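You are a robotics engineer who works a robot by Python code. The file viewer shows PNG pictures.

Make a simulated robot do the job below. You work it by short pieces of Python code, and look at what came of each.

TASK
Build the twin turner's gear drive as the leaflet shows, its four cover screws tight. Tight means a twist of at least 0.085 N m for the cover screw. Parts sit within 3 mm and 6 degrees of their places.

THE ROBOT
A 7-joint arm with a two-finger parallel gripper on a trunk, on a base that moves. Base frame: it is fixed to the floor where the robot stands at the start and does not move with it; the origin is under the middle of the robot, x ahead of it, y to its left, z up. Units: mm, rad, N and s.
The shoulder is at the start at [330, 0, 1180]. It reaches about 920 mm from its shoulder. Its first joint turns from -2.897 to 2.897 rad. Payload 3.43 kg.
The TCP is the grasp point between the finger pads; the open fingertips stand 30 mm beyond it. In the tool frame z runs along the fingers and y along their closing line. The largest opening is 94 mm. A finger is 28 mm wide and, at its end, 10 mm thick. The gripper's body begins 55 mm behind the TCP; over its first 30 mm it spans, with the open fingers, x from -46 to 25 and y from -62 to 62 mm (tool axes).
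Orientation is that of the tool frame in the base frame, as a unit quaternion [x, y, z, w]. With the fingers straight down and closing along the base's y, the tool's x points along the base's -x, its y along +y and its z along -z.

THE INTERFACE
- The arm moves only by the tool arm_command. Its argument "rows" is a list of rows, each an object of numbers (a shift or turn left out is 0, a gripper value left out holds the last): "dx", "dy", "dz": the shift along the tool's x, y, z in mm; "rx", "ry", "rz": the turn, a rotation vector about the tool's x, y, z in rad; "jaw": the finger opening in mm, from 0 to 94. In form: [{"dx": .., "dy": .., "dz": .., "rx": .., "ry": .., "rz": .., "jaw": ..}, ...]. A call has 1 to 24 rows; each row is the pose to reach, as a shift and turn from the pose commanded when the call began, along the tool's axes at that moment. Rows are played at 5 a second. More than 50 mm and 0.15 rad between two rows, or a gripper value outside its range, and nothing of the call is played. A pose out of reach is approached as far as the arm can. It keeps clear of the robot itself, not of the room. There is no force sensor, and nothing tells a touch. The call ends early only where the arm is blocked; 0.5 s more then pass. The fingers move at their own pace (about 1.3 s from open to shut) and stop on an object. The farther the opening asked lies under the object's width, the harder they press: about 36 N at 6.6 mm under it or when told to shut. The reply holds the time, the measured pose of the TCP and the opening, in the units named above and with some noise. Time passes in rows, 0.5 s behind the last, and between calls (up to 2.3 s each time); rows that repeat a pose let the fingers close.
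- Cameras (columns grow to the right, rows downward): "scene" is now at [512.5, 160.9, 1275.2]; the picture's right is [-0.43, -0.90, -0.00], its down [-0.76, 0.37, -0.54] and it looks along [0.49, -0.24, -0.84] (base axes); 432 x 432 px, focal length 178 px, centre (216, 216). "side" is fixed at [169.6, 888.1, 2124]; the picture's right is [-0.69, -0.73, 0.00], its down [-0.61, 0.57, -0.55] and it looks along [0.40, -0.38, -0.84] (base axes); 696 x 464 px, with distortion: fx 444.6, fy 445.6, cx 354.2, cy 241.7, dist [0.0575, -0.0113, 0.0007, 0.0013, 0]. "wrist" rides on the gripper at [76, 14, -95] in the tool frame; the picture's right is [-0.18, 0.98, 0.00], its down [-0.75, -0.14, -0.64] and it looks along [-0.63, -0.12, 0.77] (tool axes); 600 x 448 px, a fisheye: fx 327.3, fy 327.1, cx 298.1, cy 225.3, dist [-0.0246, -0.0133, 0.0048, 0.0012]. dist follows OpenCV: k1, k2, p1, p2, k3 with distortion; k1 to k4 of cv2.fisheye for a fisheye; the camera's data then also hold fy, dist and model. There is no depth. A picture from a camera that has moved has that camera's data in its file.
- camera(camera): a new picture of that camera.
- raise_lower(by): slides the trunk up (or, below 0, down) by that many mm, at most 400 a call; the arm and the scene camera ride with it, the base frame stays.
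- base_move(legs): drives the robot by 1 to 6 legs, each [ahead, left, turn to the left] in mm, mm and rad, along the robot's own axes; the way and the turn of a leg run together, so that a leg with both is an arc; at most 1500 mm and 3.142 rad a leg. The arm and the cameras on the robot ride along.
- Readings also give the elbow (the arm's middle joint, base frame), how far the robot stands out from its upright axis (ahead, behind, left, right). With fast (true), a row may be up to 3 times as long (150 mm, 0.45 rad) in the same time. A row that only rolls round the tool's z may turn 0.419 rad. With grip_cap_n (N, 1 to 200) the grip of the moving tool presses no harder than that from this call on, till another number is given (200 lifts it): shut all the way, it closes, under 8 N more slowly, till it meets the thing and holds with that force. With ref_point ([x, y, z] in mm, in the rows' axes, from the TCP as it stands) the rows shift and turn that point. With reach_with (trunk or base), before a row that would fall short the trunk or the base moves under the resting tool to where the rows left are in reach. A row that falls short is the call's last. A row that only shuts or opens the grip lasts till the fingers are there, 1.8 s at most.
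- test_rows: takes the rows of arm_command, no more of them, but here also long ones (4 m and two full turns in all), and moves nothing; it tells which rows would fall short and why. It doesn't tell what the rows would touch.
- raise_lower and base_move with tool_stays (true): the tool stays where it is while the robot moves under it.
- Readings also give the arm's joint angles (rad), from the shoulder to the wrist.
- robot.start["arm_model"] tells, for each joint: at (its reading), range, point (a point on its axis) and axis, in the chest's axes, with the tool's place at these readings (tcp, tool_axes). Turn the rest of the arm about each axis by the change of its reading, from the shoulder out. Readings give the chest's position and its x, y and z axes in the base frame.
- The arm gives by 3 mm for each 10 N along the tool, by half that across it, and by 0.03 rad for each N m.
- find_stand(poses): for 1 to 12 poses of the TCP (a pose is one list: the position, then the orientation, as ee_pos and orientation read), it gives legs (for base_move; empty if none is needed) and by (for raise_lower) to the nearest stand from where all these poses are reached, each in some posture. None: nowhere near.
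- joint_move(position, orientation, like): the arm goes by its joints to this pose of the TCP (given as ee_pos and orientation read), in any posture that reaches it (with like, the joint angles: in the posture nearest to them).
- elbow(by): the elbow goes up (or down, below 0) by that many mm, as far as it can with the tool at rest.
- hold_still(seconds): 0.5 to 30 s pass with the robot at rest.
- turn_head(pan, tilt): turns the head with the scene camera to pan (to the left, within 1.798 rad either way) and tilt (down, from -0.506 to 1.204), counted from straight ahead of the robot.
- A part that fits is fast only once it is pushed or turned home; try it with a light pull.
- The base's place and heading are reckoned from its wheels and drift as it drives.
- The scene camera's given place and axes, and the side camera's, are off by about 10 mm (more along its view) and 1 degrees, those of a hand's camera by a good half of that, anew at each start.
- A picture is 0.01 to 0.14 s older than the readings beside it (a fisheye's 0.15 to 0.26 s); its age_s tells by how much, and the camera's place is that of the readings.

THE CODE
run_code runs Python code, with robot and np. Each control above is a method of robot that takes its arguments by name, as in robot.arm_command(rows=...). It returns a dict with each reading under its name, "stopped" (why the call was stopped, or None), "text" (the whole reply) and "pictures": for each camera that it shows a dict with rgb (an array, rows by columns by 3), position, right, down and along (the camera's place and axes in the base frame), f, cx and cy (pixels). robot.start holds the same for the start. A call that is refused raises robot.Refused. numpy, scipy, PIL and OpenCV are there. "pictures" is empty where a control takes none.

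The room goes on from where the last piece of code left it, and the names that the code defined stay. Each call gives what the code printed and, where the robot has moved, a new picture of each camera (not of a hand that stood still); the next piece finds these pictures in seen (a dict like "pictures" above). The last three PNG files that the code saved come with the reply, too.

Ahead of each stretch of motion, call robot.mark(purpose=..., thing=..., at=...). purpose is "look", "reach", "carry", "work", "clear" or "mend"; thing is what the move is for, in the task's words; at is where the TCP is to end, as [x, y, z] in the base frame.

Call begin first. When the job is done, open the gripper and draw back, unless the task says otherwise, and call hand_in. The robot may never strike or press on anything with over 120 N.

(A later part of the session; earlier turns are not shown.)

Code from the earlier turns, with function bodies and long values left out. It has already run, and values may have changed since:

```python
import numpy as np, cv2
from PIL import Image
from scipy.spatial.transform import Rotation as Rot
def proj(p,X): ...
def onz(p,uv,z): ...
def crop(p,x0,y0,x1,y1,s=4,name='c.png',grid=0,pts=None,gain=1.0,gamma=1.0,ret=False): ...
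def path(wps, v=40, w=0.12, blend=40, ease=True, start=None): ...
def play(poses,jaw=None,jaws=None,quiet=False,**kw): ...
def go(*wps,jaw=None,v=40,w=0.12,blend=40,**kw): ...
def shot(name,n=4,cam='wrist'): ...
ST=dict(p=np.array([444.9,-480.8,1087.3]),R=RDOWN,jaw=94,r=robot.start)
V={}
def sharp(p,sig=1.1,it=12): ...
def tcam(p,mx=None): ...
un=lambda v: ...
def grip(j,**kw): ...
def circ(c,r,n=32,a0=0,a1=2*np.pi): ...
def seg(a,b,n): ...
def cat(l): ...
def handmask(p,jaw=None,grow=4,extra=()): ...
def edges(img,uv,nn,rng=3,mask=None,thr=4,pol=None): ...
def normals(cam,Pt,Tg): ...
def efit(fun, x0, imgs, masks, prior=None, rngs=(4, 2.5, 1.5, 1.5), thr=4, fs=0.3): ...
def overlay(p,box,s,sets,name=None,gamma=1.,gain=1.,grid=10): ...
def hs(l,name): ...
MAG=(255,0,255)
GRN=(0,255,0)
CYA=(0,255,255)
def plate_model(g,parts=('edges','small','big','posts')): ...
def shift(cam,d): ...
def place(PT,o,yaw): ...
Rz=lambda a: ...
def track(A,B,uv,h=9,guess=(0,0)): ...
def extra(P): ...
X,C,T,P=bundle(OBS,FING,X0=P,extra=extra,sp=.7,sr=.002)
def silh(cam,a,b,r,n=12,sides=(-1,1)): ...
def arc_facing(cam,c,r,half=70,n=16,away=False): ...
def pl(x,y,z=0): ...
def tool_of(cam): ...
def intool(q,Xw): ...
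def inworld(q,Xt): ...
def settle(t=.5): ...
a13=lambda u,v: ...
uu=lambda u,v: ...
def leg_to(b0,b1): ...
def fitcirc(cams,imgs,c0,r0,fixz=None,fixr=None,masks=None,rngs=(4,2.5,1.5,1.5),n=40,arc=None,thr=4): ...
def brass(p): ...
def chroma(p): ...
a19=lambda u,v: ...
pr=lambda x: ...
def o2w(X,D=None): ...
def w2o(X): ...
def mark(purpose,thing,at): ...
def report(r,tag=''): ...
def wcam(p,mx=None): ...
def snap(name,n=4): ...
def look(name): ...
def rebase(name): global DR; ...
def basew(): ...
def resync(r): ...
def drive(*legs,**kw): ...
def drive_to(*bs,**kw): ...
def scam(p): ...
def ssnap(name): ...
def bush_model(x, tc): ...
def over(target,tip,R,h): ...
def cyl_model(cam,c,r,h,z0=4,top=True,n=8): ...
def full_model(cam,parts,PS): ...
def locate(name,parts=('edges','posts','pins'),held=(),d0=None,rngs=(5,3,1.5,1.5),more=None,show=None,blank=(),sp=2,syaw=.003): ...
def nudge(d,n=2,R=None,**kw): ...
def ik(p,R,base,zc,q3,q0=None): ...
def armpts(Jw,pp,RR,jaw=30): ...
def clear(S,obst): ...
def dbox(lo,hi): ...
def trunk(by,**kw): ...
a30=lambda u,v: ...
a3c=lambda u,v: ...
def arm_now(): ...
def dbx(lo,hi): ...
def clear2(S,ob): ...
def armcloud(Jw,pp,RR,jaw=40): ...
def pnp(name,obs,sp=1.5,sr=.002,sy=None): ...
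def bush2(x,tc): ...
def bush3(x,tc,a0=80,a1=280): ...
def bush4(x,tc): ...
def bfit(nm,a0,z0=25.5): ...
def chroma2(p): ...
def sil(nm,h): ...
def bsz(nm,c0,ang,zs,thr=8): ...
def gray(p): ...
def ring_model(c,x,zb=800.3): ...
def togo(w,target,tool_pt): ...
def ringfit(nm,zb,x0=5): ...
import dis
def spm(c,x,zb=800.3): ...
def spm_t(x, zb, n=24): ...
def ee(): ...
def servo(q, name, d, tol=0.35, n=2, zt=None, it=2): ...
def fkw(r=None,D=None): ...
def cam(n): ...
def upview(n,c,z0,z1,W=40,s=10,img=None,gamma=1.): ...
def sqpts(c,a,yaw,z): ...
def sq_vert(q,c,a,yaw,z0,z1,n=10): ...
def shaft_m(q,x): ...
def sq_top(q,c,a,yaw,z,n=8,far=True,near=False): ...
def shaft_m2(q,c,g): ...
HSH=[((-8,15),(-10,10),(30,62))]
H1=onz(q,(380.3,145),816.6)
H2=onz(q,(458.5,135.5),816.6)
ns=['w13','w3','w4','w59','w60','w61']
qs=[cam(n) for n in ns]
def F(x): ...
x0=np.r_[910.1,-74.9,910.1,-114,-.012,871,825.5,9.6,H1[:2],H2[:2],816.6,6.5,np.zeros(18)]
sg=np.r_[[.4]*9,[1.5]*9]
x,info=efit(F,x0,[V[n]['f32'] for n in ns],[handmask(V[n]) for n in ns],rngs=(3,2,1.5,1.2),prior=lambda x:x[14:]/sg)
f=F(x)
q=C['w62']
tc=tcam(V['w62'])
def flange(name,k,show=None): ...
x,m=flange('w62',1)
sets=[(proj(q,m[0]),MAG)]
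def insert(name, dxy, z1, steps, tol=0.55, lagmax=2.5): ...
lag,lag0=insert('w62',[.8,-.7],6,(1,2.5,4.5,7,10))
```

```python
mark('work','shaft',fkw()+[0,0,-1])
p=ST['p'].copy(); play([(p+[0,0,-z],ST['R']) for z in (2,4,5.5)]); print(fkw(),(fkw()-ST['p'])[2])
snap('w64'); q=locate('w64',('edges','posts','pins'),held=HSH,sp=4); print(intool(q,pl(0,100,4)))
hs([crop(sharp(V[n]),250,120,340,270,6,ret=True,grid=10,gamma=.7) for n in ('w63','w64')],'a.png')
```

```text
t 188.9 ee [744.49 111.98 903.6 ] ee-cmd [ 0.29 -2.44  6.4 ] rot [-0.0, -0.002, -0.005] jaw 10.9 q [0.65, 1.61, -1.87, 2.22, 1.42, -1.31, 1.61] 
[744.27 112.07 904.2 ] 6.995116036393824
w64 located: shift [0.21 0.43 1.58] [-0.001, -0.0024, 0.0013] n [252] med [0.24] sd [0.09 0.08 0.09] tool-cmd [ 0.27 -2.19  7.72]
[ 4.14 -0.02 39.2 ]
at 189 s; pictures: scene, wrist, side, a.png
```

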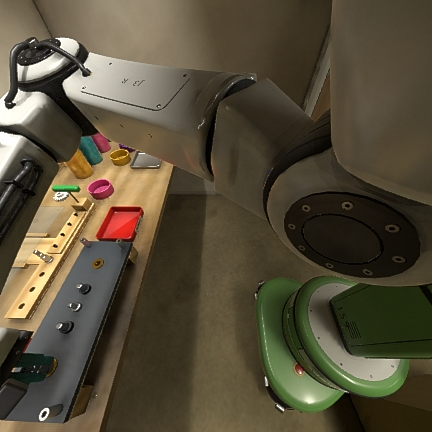

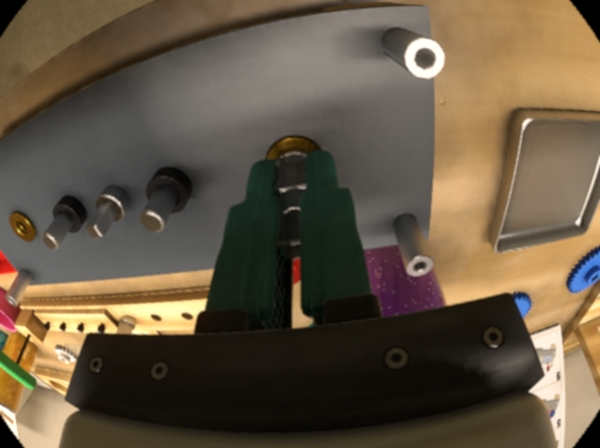

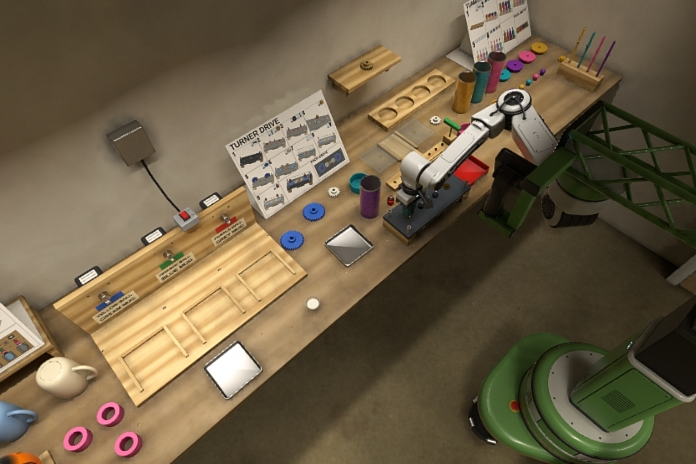

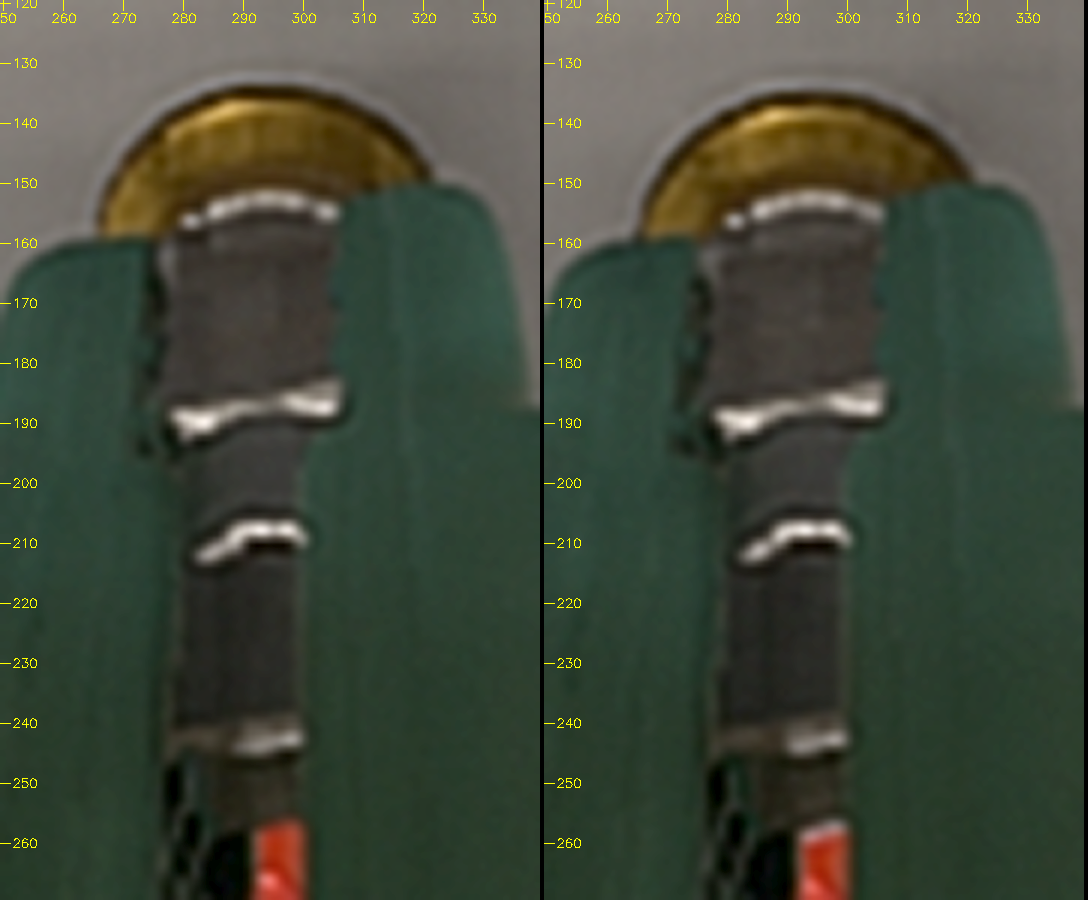

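```python
p=ST['p'].copy(); R=ST['R']
mark('clear','shaft',p+[0,0,70])
play([(p+[0,0,3],R),(p+[0,0,5.5],R)],jaw=23,quiet=True); print(ST['r']['grip_width'])
gf=fkw(V['w61']['r'])+[0.3,-39.0-.5,.6]; t=gf+[1,4,-1]
mark('reach','shaft',gf)
r=go((p+[0,0,86],None),(t+[0,0,96],R),(t+[0,0,25],R),(t,R),blend=24)
print(fkw()-gf)
q=snap('w65'); crop(V['w65'],160,100,400,300,5,'a.png',grid=20,gamma=.8)
```

```text
23.0
 t 193.0 ee [ 910.9 -112.2  859.8] ee-cmd [-2.05 -3.17  0.34] rot [0.0, 0.004, -0.005] jaw 23.0 q [0.8, 1.52, -1.88, 1.53, 1.53, -1.26, 0.77] 
[-1.05  1.5   0.19]
at 193 s; pictures: scene, wrist, side, a.png
```

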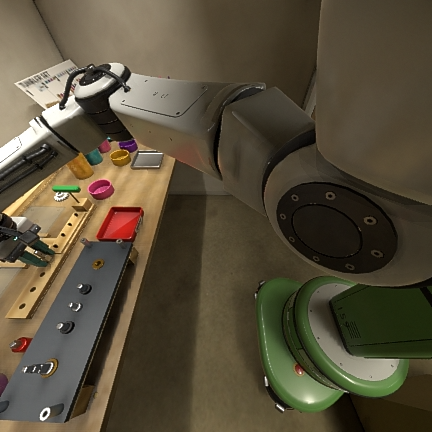

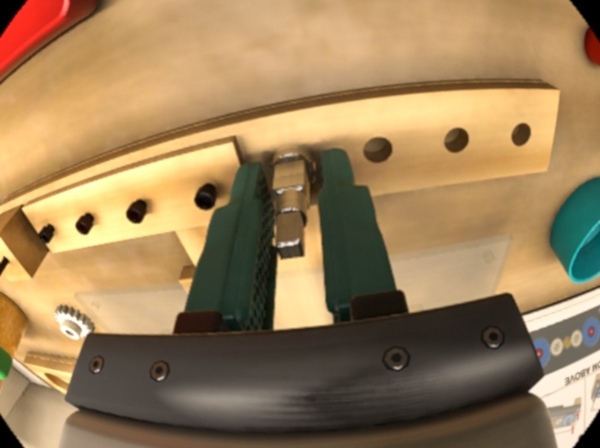

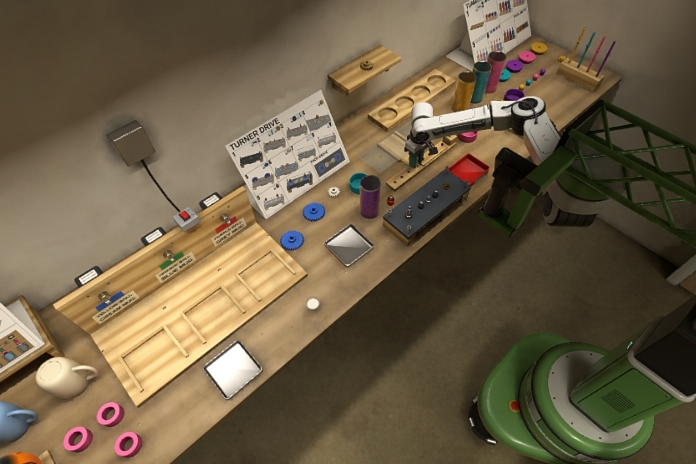

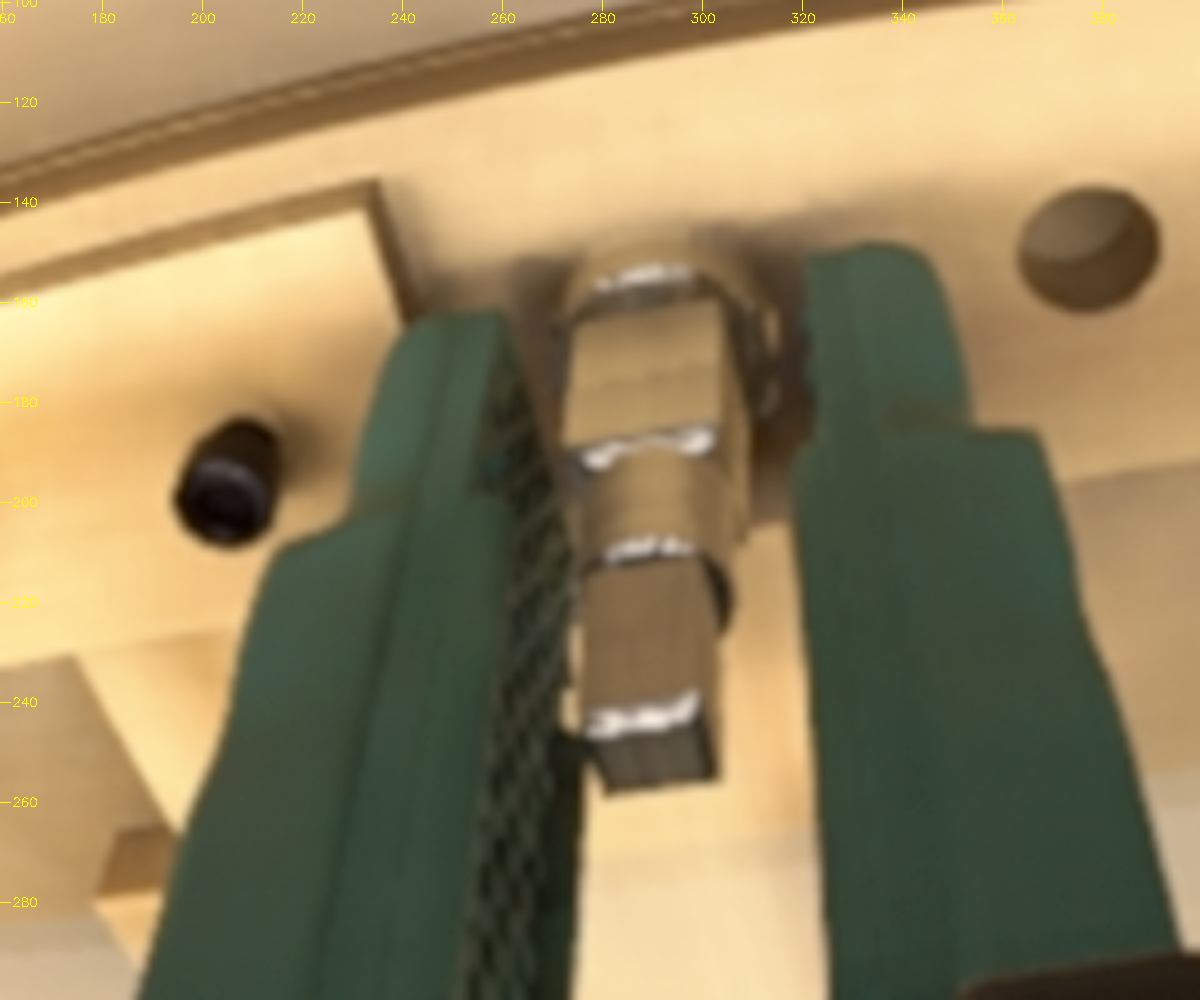

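```python
p=ST['p'].copy()
r=play([(p+[0.3,-1.2,0],ST['R']),(p+[0.3,-1.2,0],ST['R'])],jaws=[None,0]); print(fkw()-gf)
q=snap('w66')
if 10.3<r['grip_width']<11.6:
    p=ST['p'].copy(); R=ST['R']
    tgt=over(pl(0,-100,4),(3.5,0,55.5),R,7)+[0,2.5,-1]
    mark('carry','shaft',over(pl(0,-100,4),(3.5,0,39),R,0))
    a=[(p+[0,0,z],R) for z in (3,9,18,32)]
    b=path([(p+[0,0,105],R),(tgt+[0,0,34],R),(tgt,R)],blend=30,start=a[-1])
    r=play(a+b)
    look('w67')
    q=locate('w67',('edges','posts','pins'),held=HSH,sp=4); print(fkw())
    x,m=flange('w67',-1)
    hs([crop(sharp(V[n]),255,110,335,270,5,ret=True,grid=10,gamma=.7) for n in ('w61','w66','w62','w67')],'a.png')
```

```text
t 193.9 ee [ 912.06 -113.44  860.7 ] ee-cmd [-1.19 -3.21  1.24] rot [0.0, 0.002, -0.005] jaw 11.2 q [0.8, 1.52, -1.88, 1.53, 1.53, -1.26, 0.76] 
[-0.13 -0.2   1.66]
 t 196.7 ee [738.66 -86.54 929.8 ] ee-cmd [-2.25 -1.24  2.6 ] rot [0.0, 0.004, -0.005] jaw 11.1 q [1.14, 1.68, -1.84, 2.29, 1.48, -1.3, 1.17] 
 t 197.2 ee [738.86 -86.64 929.4 ] ee-cmd [-2.05 -1.35  2.2 ] rot [0.0, 0.002, -0.005] jaw 11.1 q [1.14, 1.68, -1.84, 2.29, 1.48, -1.3, 1.17] 
w67 located: shift [-0.87  0.46  1.3 ] [-0.0013, -0.001, -0.001] n [170] med [0.21] sd [0.17 0.17 0.15] tool-cmd [-2.3  -1.    3.01]
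[738.08 -86.13 929.18]
flange [737.11 -87.39  12.87   4.03] [-0.3   0.35] [44] [0.16] tool [ 1.48 -1.02 64.51]
at 197 s; pictures: scene, wrist, side, a.png
```

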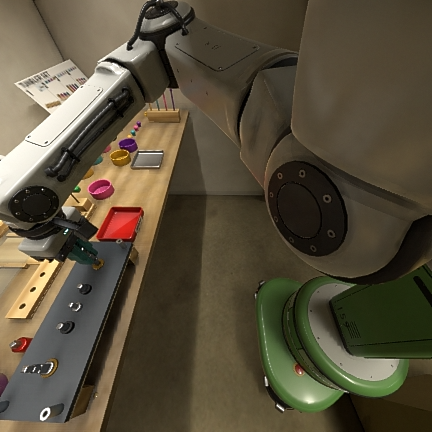

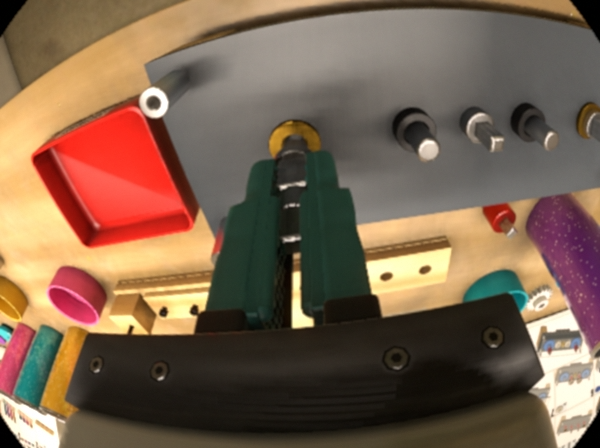

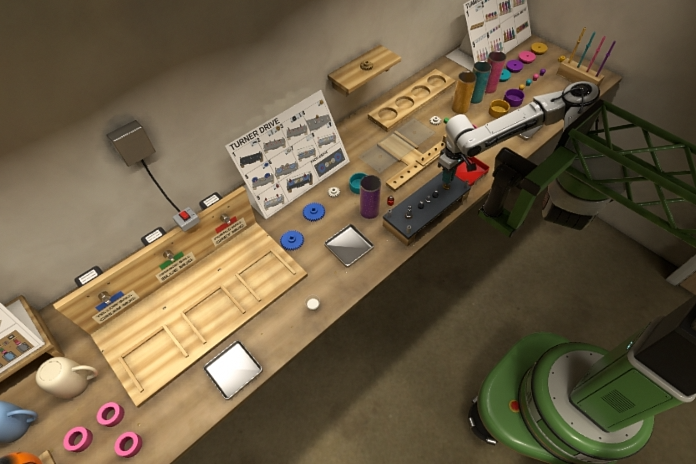

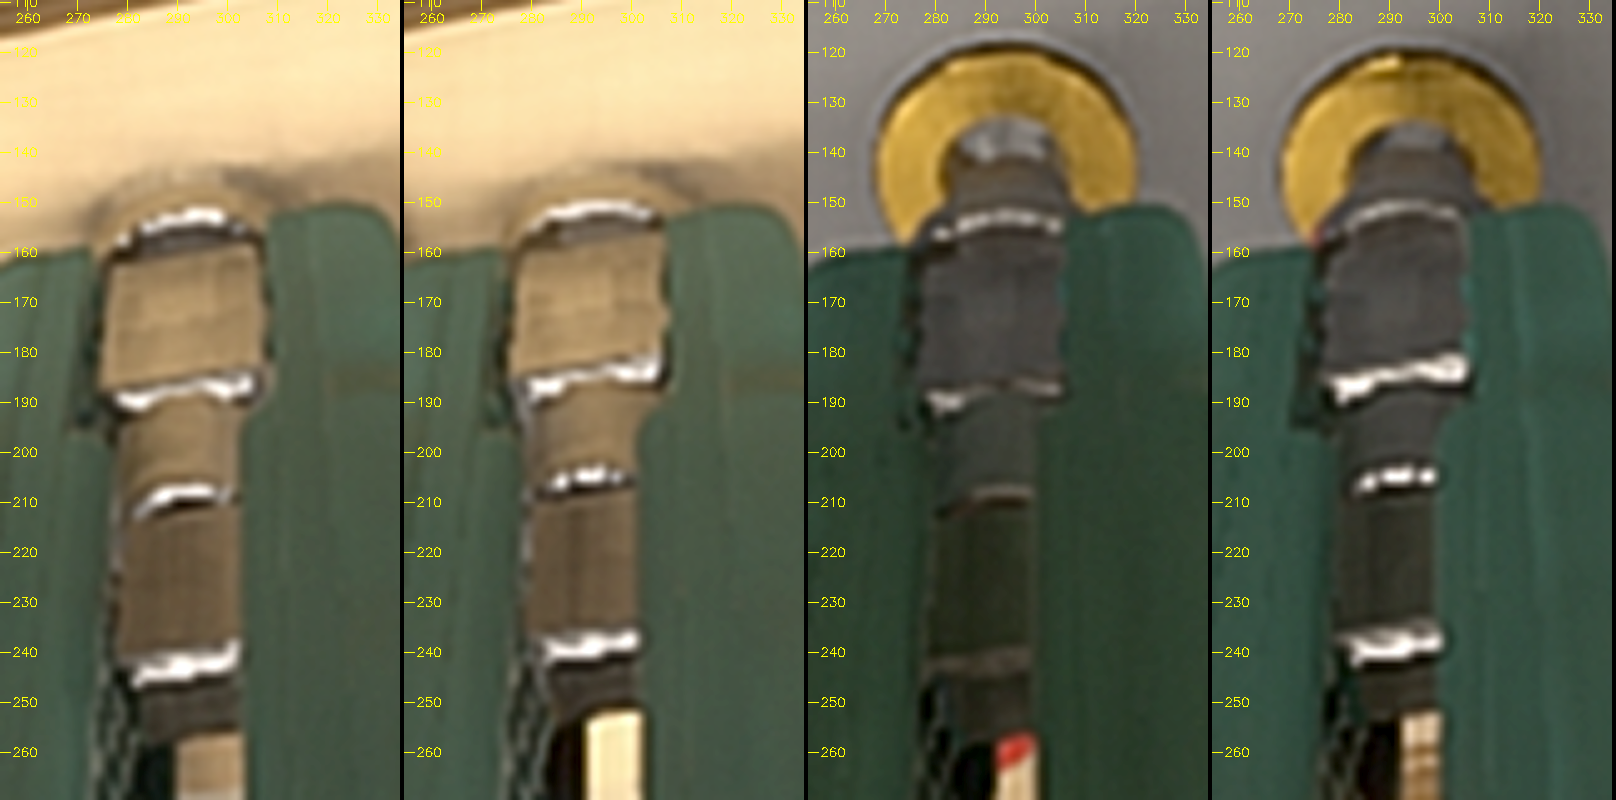

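```python
lag,lag0=insert('w67',[2.3,-1.0],4.5,(1,2.5,4.5,7,10))
if lag<1.8:
    p=ST['p'].copy(); rem=fkw()[2]-(fkw(V['w67']['r'])[2]-23.5)+5.5
    play([(p+[0,0,-z*rem],ST['R']) for z in (.25,.5,.7,.87,1)]); print(fkw(),(fkw()-ST['p'])[2])
snap('w68'); q=locate('w68',('edges','posts','pins'),held=HSH,sp=4); print(intool(q,pl(0,-100,4)))
crop(sharp(V['w68']),240,100,350,270,5,'a.png',grid=10,gamma=.8)
```

```text
err [-1.11  0.22 -0.76] lag 2.7348060150468427
err [-0.43  0.12  9.97] lag -0.7350096480965931 z 914.7036156600013
 t 200.4 ee [741.5  -88.43 906.6 ] ee-cmd [-0.82 -2.32  8.42] rot [-0.002, 0.006, -0.003] jaw 11.1 q [1.13, 1.66, -1.89, 2.26, 1.44, -1.27, 1.16] 
[742.31 -87.77 906.33] 8.153348054871458
w68 located: shift [-0.41  0.43  0.25] [-0.0011, -0.0032, -0.0006] n [163] med [0.23] sd [0.11 0.15 0.1 ] tool-cmd [-0.81 -1.77  8.48]
[ 3.96  0.13 40.96]
at 200 s; pictures: scene, wrist, side, a.png
```

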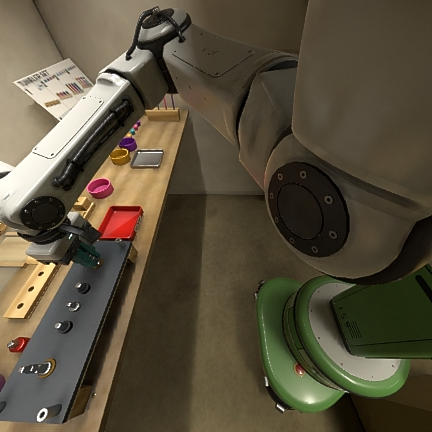

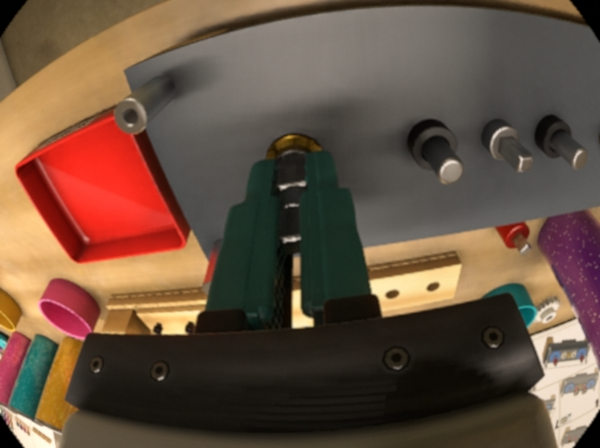

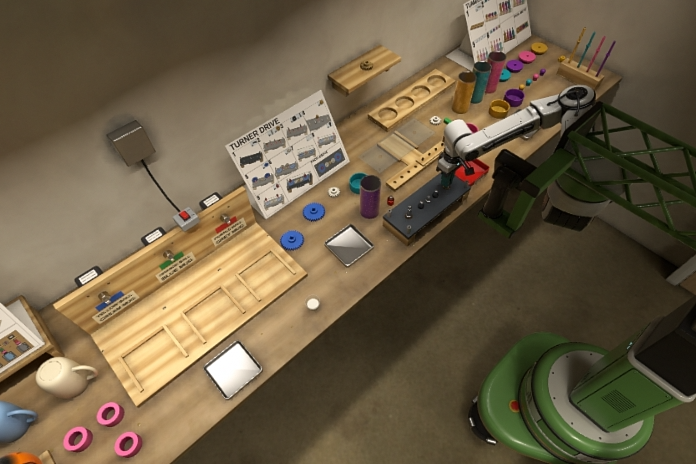

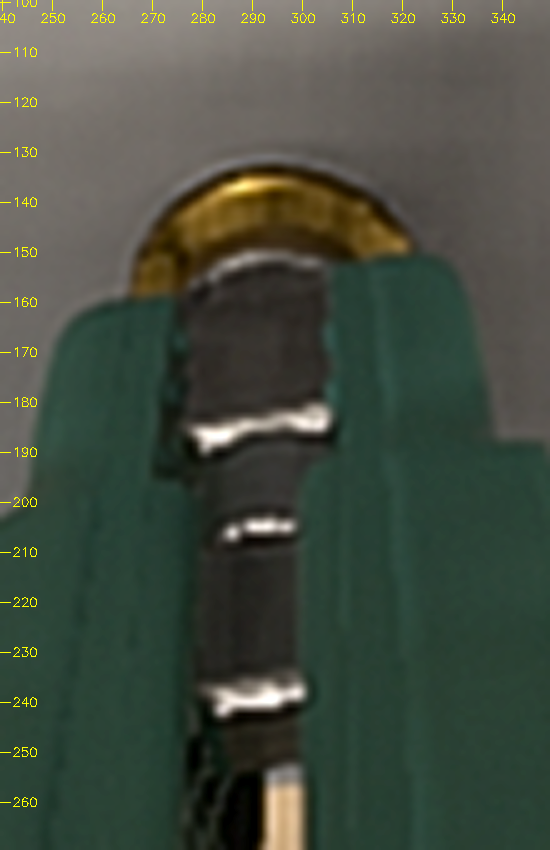

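```python
for n in ('w30','w31','w32','w33'):
    q=wcam(V[n]); print(n,q['tp'],Rot.from_matrix(q['tR']).as_quat().round(3),V[n]['r']['joint angles'],V[n]['r']['chest position'],V[n]['r']['robot x, y, heading'],proj(q,(912,-1110.5,819)))
a=[crop(V[n],0,0,600,448,1.6,ret=True,grid=50) for n in ('w30','w31','w32','w33')]
Image.fromarray(np.vstack([np.hstack(a[:2]),np.hstack(a[2:])])).save('a.png')
hs([crop(V[n],0,0,432,432,2.2,ret=True,grid=50) for n in ('c2','c3')],'b.png')
s=shot('s4',6,'side'); crop(sharp(s),440,0,660,160,6,'c.png',grid=20)
```

```text
w30 [  910.87 -1037.58  1113.27] [ 0.87  0.46 -0.15  0.08] [2.042, 1.808, -1.768, 2.1, 1.396, -1.494, 2.244] [769.9, -537.6, 1298.1] [440.8, -545.5, 0.024] [[326.9   19.42]]
w31 [  760.16 -1117.91  1067.48] [ 0.    0.98 -0.    0.21] [2.416, 1.578, -1.656, 1.658, 1.883, -1.175, -0.824] [770.9, -538.0, 1303.2] [440.6, -545.3, 0.024] [[310.65  87.68]]
w32 [  761.78 -1122.89   889.96] [ 0.    0.98 -0.    0.22] [2.302, 1.309, -1.878, 1.389, 1.742, -0.96, -1.004] [770.1, -537.8, 1322.1] [440.6, -545.3, 0.024] [[336.32 222.16]]
w33 [  762.88 -1121.05   839.49] [ 0.    0.98 -0.    0.22] [2.162, 1.375, -2.129, 1.234, 2.042, -0.747, -1.176] [768.3, -537.7, 1326.5] [440.6, -545.3, 0.024] [[341.1  278.88]]
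at 200 s; pictures: a.png, b.png, c.png
```

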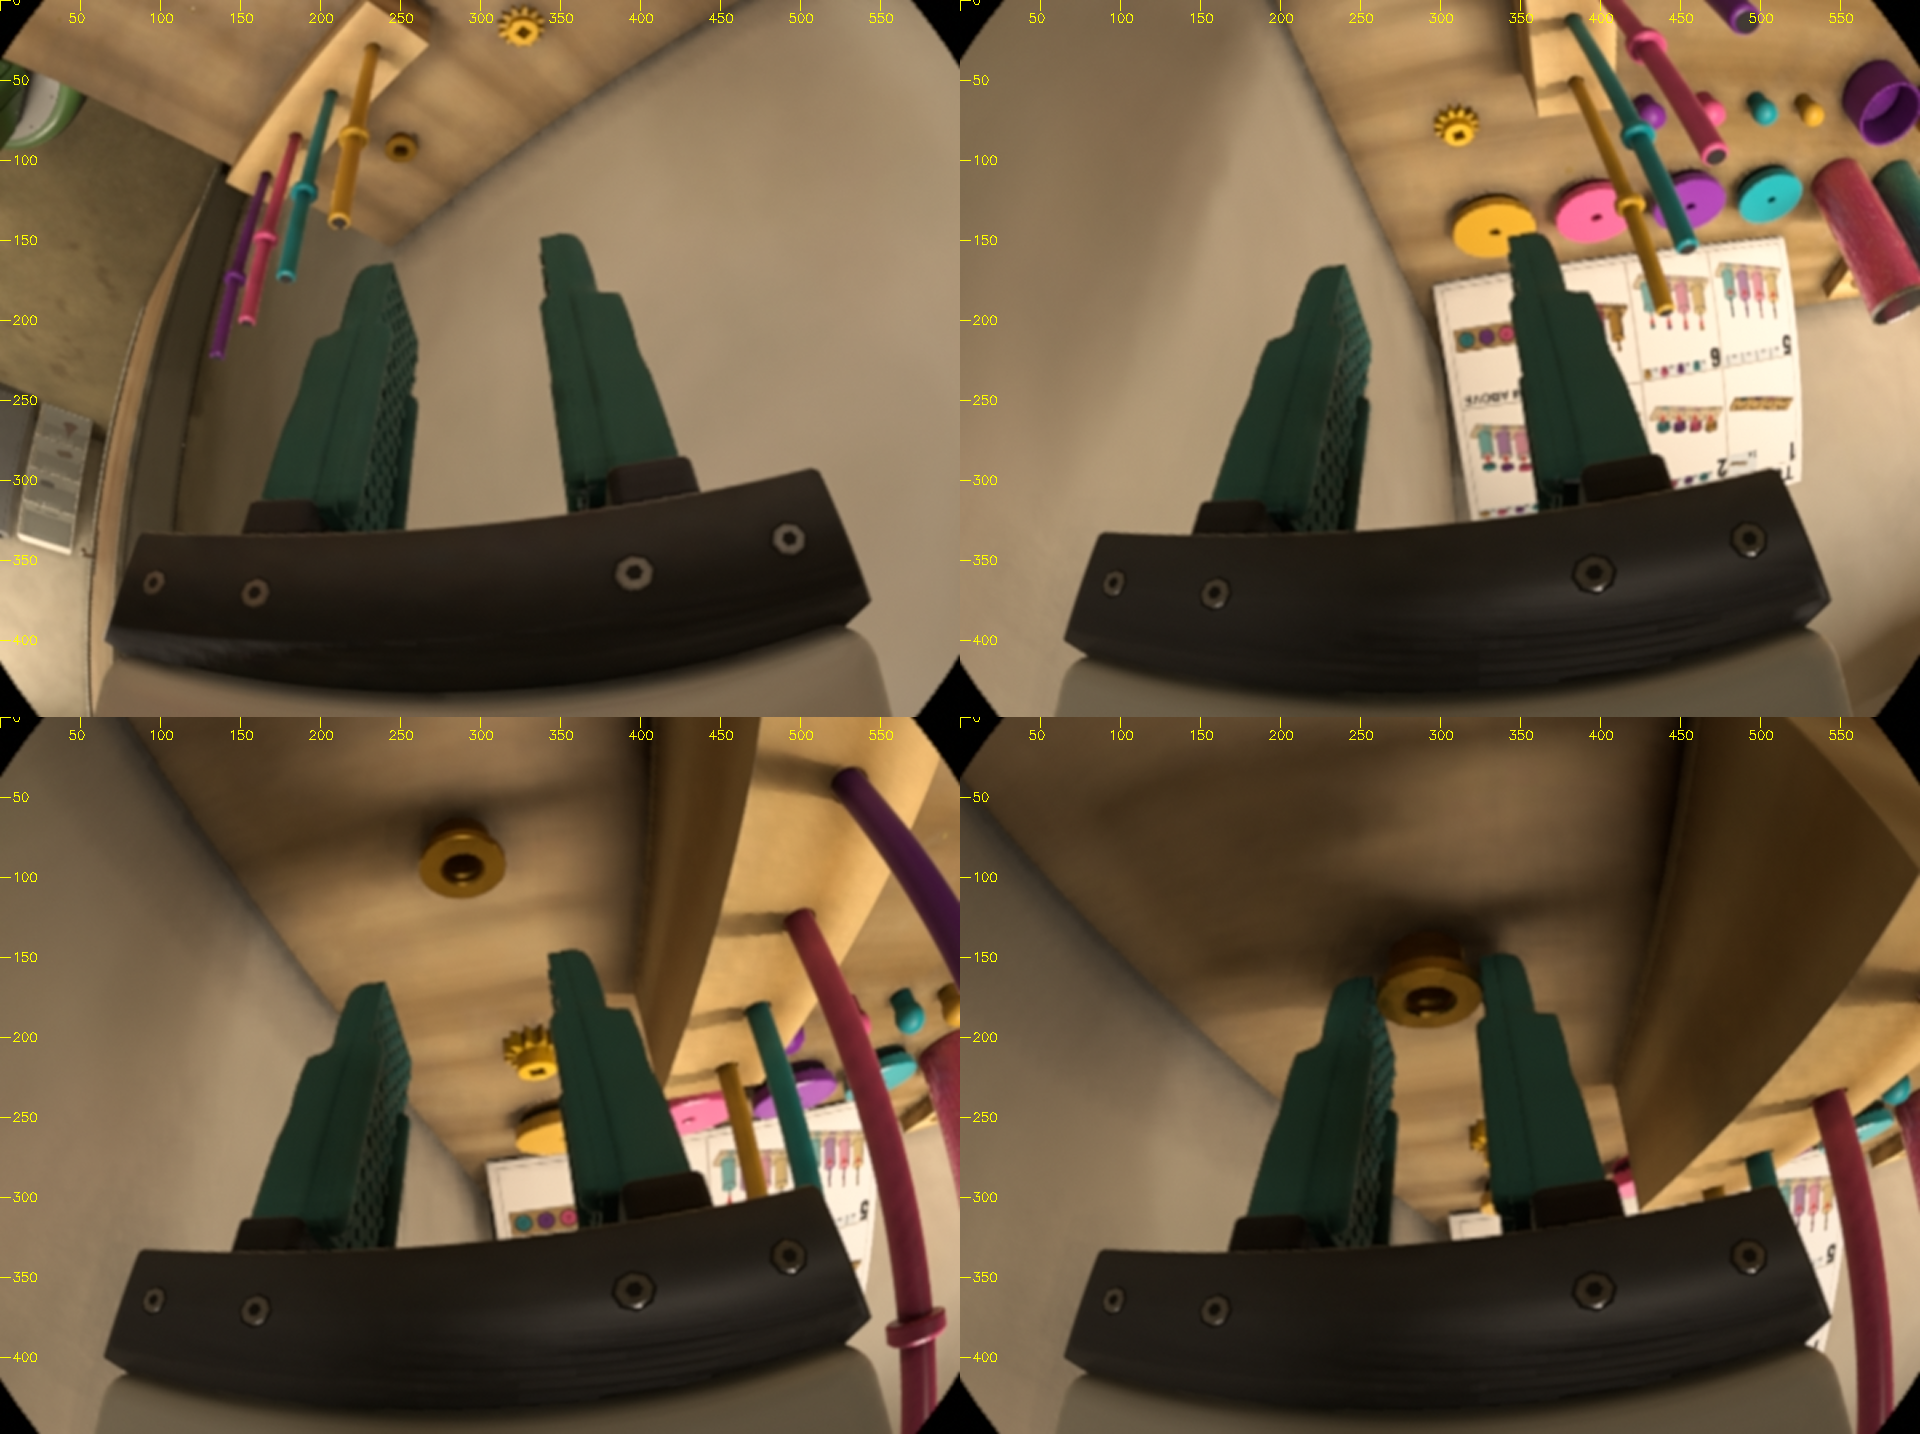

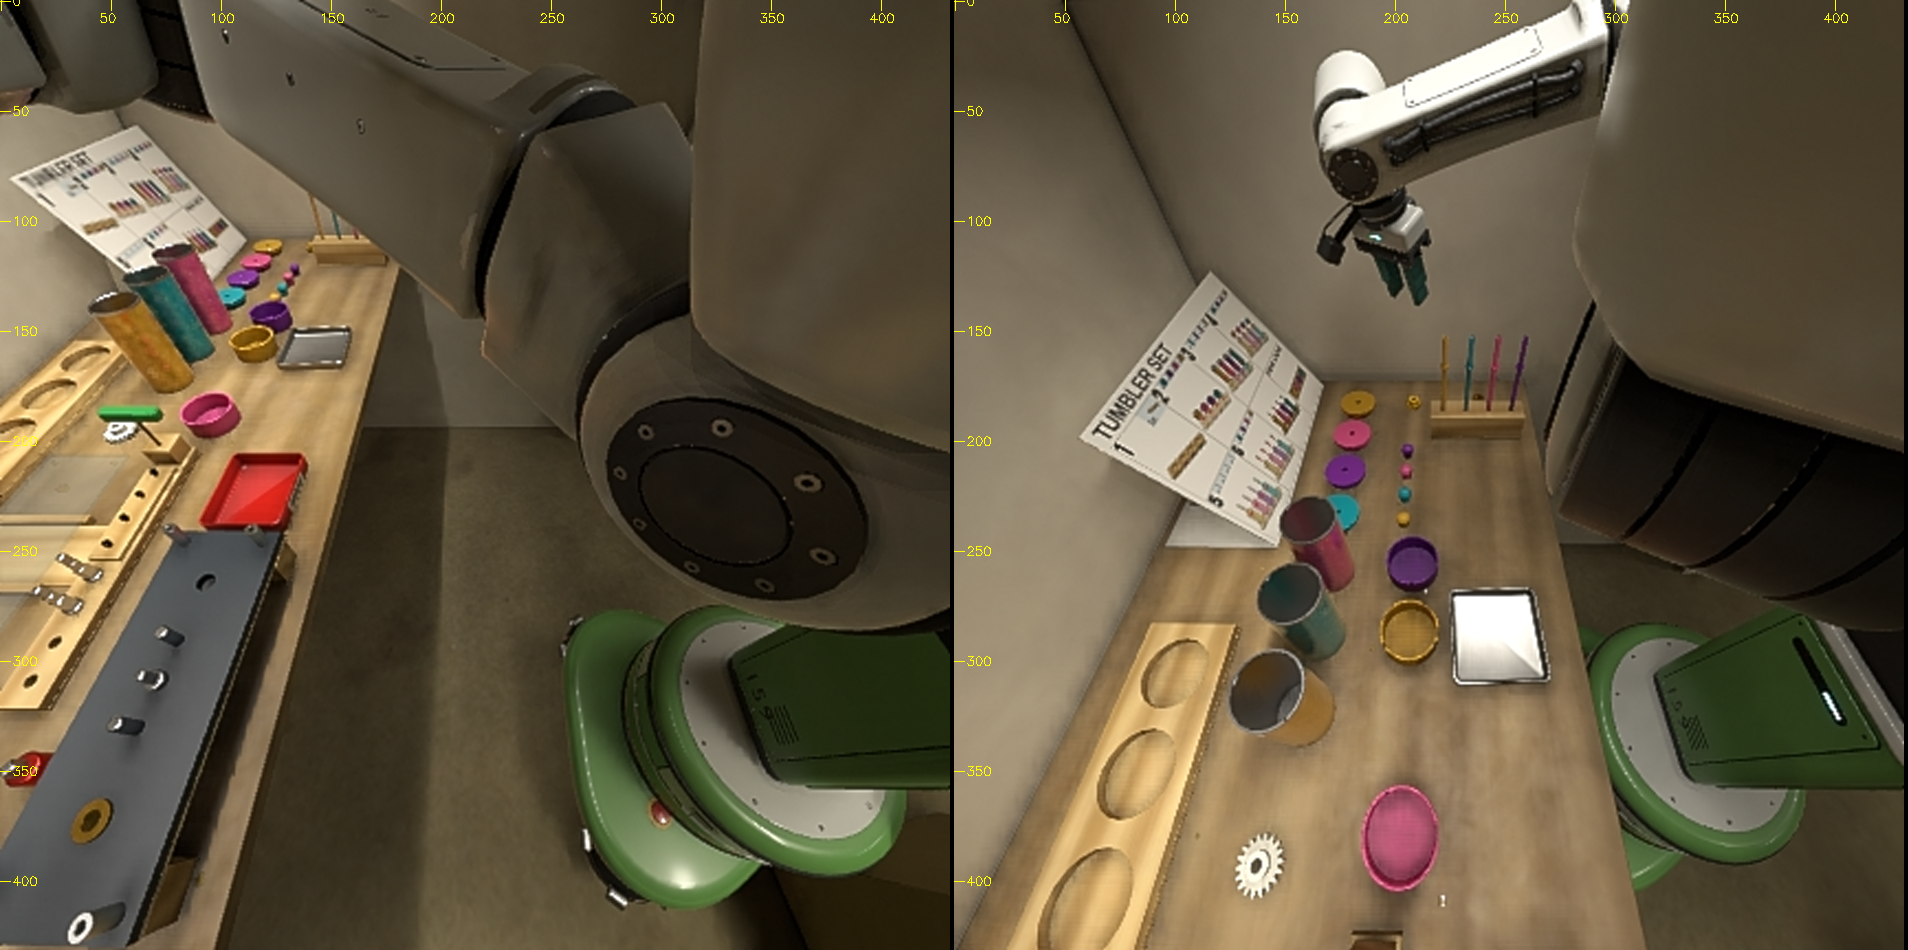

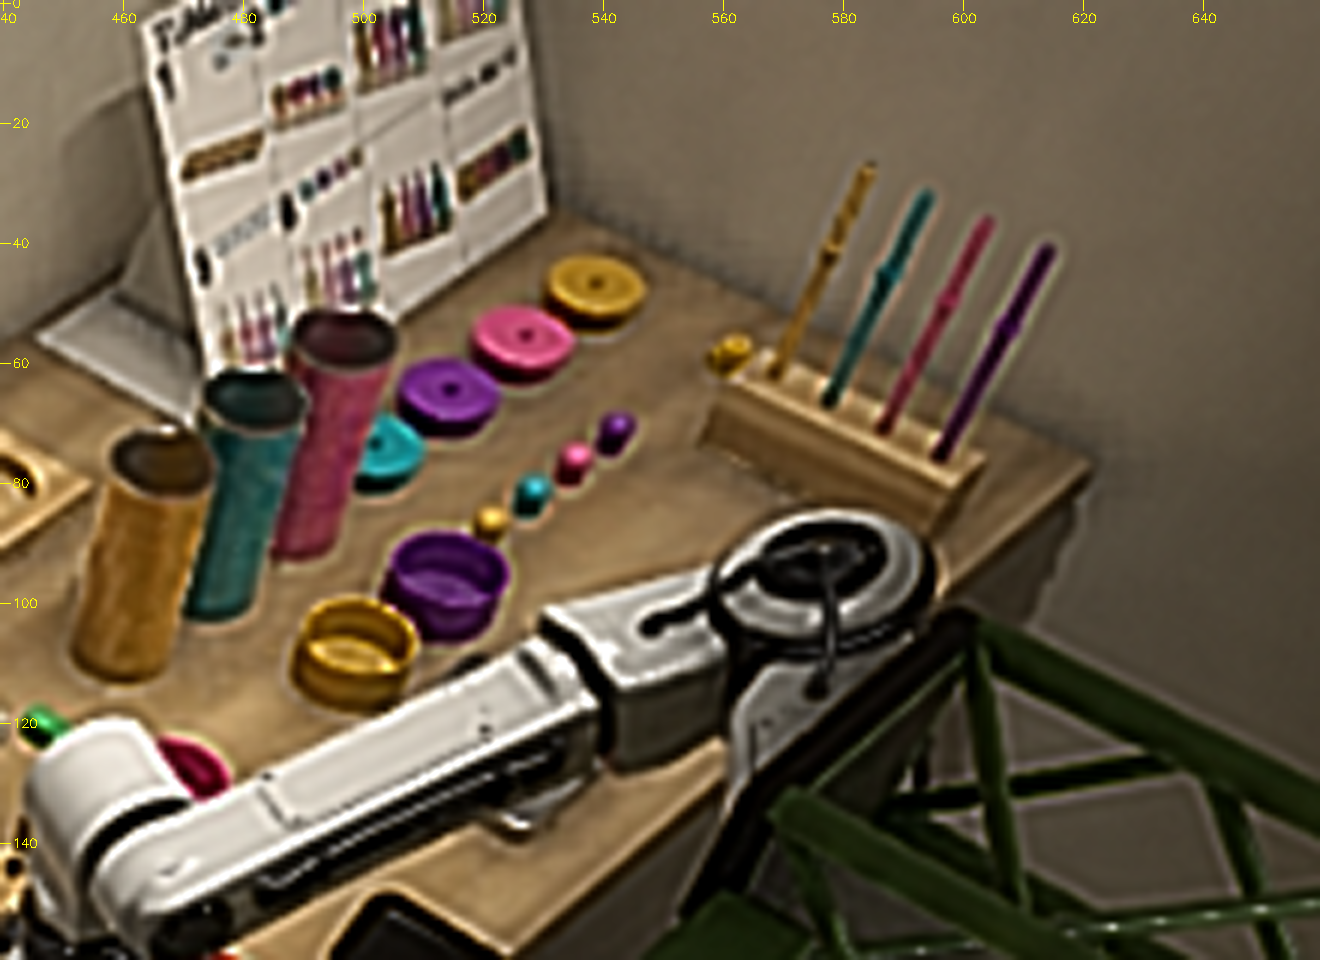

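```python
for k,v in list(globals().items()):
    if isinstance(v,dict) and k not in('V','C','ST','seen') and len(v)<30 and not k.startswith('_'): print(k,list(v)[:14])
import io,contextlib
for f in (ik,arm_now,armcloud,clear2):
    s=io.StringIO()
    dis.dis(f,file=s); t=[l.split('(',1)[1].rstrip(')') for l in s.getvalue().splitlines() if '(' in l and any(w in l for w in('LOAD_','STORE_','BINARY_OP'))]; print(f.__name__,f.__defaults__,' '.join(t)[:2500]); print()
print(robot.start['arm_model'])
```

```text
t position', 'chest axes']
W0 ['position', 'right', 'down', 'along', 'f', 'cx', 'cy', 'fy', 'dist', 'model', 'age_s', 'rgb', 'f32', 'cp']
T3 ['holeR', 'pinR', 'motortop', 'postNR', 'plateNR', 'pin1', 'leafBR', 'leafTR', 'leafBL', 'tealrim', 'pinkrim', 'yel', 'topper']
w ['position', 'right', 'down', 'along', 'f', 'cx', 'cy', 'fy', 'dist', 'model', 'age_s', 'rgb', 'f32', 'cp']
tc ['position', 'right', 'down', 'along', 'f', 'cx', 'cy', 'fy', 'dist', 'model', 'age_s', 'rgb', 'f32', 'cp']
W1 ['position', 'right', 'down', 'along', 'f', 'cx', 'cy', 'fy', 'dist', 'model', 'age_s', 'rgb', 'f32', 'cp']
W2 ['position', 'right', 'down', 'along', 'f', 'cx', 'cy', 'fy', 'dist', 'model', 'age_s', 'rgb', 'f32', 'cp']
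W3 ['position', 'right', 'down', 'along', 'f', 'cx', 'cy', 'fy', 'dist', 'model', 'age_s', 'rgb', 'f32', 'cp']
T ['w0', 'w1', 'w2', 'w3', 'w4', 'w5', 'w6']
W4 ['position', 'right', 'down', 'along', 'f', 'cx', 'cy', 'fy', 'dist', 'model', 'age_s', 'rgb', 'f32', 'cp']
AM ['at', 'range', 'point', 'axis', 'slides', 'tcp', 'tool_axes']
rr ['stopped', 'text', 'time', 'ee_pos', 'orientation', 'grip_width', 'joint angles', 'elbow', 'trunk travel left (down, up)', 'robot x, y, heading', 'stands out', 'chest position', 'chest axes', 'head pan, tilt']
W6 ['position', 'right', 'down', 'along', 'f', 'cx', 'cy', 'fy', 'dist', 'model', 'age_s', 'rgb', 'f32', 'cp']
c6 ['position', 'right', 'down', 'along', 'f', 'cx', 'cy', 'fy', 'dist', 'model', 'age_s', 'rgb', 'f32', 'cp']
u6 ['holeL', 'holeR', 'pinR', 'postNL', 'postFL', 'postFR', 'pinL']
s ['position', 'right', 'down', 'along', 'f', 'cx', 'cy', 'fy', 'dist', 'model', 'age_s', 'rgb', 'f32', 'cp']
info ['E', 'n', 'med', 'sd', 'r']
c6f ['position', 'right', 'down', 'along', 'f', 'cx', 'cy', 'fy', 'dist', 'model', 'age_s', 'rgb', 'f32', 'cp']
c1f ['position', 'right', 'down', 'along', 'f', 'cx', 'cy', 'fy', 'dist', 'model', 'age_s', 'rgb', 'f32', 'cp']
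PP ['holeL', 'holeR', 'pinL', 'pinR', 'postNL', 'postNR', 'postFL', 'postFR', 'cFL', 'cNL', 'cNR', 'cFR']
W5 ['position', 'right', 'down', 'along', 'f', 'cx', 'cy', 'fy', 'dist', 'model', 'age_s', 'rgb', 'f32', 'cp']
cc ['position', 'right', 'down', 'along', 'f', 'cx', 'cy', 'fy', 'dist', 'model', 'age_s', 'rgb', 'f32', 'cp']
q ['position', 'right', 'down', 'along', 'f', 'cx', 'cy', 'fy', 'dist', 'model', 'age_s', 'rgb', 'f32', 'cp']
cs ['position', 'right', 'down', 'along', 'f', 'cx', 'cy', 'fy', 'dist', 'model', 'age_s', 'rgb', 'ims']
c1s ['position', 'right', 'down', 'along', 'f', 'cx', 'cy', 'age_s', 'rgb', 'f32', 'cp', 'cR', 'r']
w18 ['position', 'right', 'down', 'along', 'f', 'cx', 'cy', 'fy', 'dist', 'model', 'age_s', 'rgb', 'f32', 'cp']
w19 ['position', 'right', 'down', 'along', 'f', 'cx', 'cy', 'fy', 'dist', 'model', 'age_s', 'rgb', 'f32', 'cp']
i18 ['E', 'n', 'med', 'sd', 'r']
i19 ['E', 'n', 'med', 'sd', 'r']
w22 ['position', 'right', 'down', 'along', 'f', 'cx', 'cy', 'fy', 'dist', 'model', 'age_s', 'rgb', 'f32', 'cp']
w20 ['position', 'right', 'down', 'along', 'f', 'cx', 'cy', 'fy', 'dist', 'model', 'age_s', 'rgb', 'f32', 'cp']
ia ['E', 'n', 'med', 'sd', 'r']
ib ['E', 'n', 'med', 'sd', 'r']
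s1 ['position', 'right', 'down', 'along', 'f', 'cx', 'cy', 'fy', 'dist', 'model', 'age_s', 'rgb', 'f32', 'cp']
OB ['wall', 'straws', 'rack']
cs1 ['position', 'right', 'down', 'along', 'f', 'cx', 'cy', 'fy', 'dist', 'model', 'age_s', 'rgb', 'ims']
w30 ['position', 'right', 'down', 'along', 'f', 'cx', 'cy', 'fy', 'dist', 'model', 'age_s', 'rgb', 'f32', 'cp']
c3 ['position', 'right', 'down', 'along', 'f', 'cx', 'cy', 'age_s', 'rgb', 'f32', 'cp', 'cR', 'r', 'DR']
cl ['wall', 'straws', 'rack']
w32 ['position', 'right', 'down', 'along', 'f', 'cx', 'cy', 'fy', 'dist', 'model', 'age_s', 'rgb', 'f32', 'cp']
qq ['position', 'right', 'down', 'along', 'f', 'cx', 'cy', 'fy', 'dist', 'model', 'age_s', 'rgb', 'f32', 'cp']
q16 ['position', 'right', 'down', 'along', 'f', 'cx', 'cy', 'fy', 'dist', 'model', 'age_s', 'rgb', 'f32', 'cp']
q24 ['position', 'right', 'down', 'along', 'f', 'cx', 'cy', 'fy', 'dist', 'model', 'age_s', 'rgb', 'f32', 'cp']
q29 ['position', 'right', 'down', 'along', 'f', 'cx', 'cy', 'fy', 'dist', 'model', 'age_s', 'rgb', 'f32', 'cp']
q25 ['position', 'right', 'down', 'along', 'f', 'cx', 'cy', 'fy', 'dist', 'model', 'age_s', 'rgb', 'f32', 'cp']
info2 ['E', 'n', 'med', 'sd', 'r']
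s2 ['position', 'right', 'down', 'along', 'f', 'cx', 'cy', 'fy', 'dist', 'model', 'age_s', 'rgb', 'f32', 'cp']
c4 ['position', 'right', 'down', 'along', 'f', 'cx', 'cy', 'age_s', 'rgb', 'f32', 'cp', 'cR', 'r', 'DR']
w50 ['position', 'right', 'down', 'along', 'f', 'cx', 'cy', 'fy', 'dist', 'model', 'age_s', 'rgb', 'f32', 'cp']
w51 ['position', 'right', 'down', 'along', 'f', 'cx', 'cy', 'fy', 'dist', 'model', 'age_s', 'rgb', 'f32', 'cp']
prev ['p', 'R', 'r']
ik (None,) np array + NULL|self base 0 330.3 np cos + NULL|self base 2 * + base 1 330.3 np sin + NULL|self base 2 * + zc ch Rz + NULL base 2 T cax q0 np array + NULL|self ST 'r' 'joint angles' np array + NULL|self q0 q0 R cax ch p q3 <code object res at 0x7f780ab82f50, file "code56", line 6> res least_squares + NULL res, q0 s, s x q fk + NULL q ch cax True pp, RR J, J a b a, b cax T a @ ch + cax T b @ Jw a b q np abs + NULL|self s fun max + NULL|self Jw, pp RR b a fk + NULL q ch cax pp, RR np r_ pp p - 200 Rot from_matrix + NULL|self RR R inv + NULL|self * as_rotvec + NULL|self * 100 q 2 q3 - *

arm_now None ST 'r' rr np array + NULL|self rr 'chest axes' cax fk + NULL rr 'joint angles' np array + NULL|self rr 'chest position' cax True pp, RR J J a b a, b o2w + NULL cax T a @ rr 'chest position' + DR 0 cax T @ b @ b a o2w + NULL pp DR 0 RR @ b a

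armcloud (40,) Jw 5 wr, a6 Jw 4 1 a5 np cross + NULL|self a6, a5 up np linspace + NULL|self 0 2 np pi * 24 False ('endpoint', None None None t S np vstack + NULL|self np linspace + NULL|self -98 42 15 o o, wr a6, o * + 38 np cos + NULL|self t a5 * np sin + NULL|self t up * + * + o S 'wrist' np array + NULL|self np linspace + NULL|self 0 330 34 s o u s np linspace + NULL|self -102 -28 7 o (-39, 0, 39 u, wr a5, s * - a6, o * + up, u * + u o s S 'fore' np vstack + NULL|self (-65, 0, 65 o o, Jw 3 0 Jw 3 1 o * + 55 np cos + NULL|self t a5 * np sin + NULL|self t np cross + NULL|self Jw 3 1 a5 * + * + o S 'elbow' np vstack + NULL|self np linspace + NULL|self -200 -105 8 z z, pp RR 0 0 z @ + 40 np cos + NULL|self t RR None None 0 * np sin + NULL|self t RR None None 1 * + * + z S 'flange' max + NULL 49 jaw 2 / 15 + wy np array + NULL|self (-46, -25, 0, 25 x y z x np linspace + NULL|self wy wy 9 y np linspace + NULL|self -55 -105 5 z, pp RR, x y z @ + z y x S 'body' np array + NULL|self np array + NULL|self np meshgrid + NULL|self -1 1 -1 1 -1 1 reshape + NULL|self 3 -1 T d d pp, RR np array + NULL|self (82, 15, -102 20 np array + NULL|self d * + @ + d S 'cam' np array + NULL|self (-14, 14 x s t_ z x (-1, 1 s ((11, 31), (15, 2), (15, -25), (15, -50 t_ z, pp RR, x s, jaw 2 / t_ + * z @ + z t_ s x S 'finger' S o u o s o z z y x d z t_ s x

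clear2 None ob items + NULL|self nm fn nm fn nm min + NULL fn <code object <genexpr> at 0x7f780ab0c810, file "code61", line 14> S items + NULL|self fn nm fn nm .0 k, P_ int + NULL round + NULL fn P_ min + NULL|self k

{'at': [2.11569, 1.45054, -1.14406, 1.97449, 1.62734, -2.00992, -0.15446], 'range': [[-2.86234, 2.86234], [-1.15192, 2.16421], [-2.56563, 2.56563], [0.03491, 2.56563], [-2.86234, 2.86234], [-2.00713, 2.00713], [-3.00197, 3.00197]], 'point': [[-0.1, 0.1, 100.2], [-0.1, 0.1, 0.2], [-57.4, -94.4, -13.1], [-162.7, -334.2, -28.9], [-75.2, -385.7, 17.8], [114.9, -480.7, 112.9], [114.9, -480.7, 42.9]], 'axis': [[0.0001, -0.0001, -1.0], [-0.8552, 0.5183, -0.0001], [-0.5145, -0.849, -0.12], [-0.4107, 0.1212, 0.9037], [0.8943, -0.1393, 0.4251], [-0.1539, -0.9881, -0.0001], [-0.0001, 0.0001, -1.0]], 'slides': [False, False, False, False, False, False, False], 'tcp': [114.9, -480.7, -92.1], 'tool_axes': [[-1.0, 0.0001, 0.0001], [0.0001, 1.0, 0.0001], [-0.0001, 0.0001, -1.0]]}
at 200 s; pictures: none, as the robot has not moved
```

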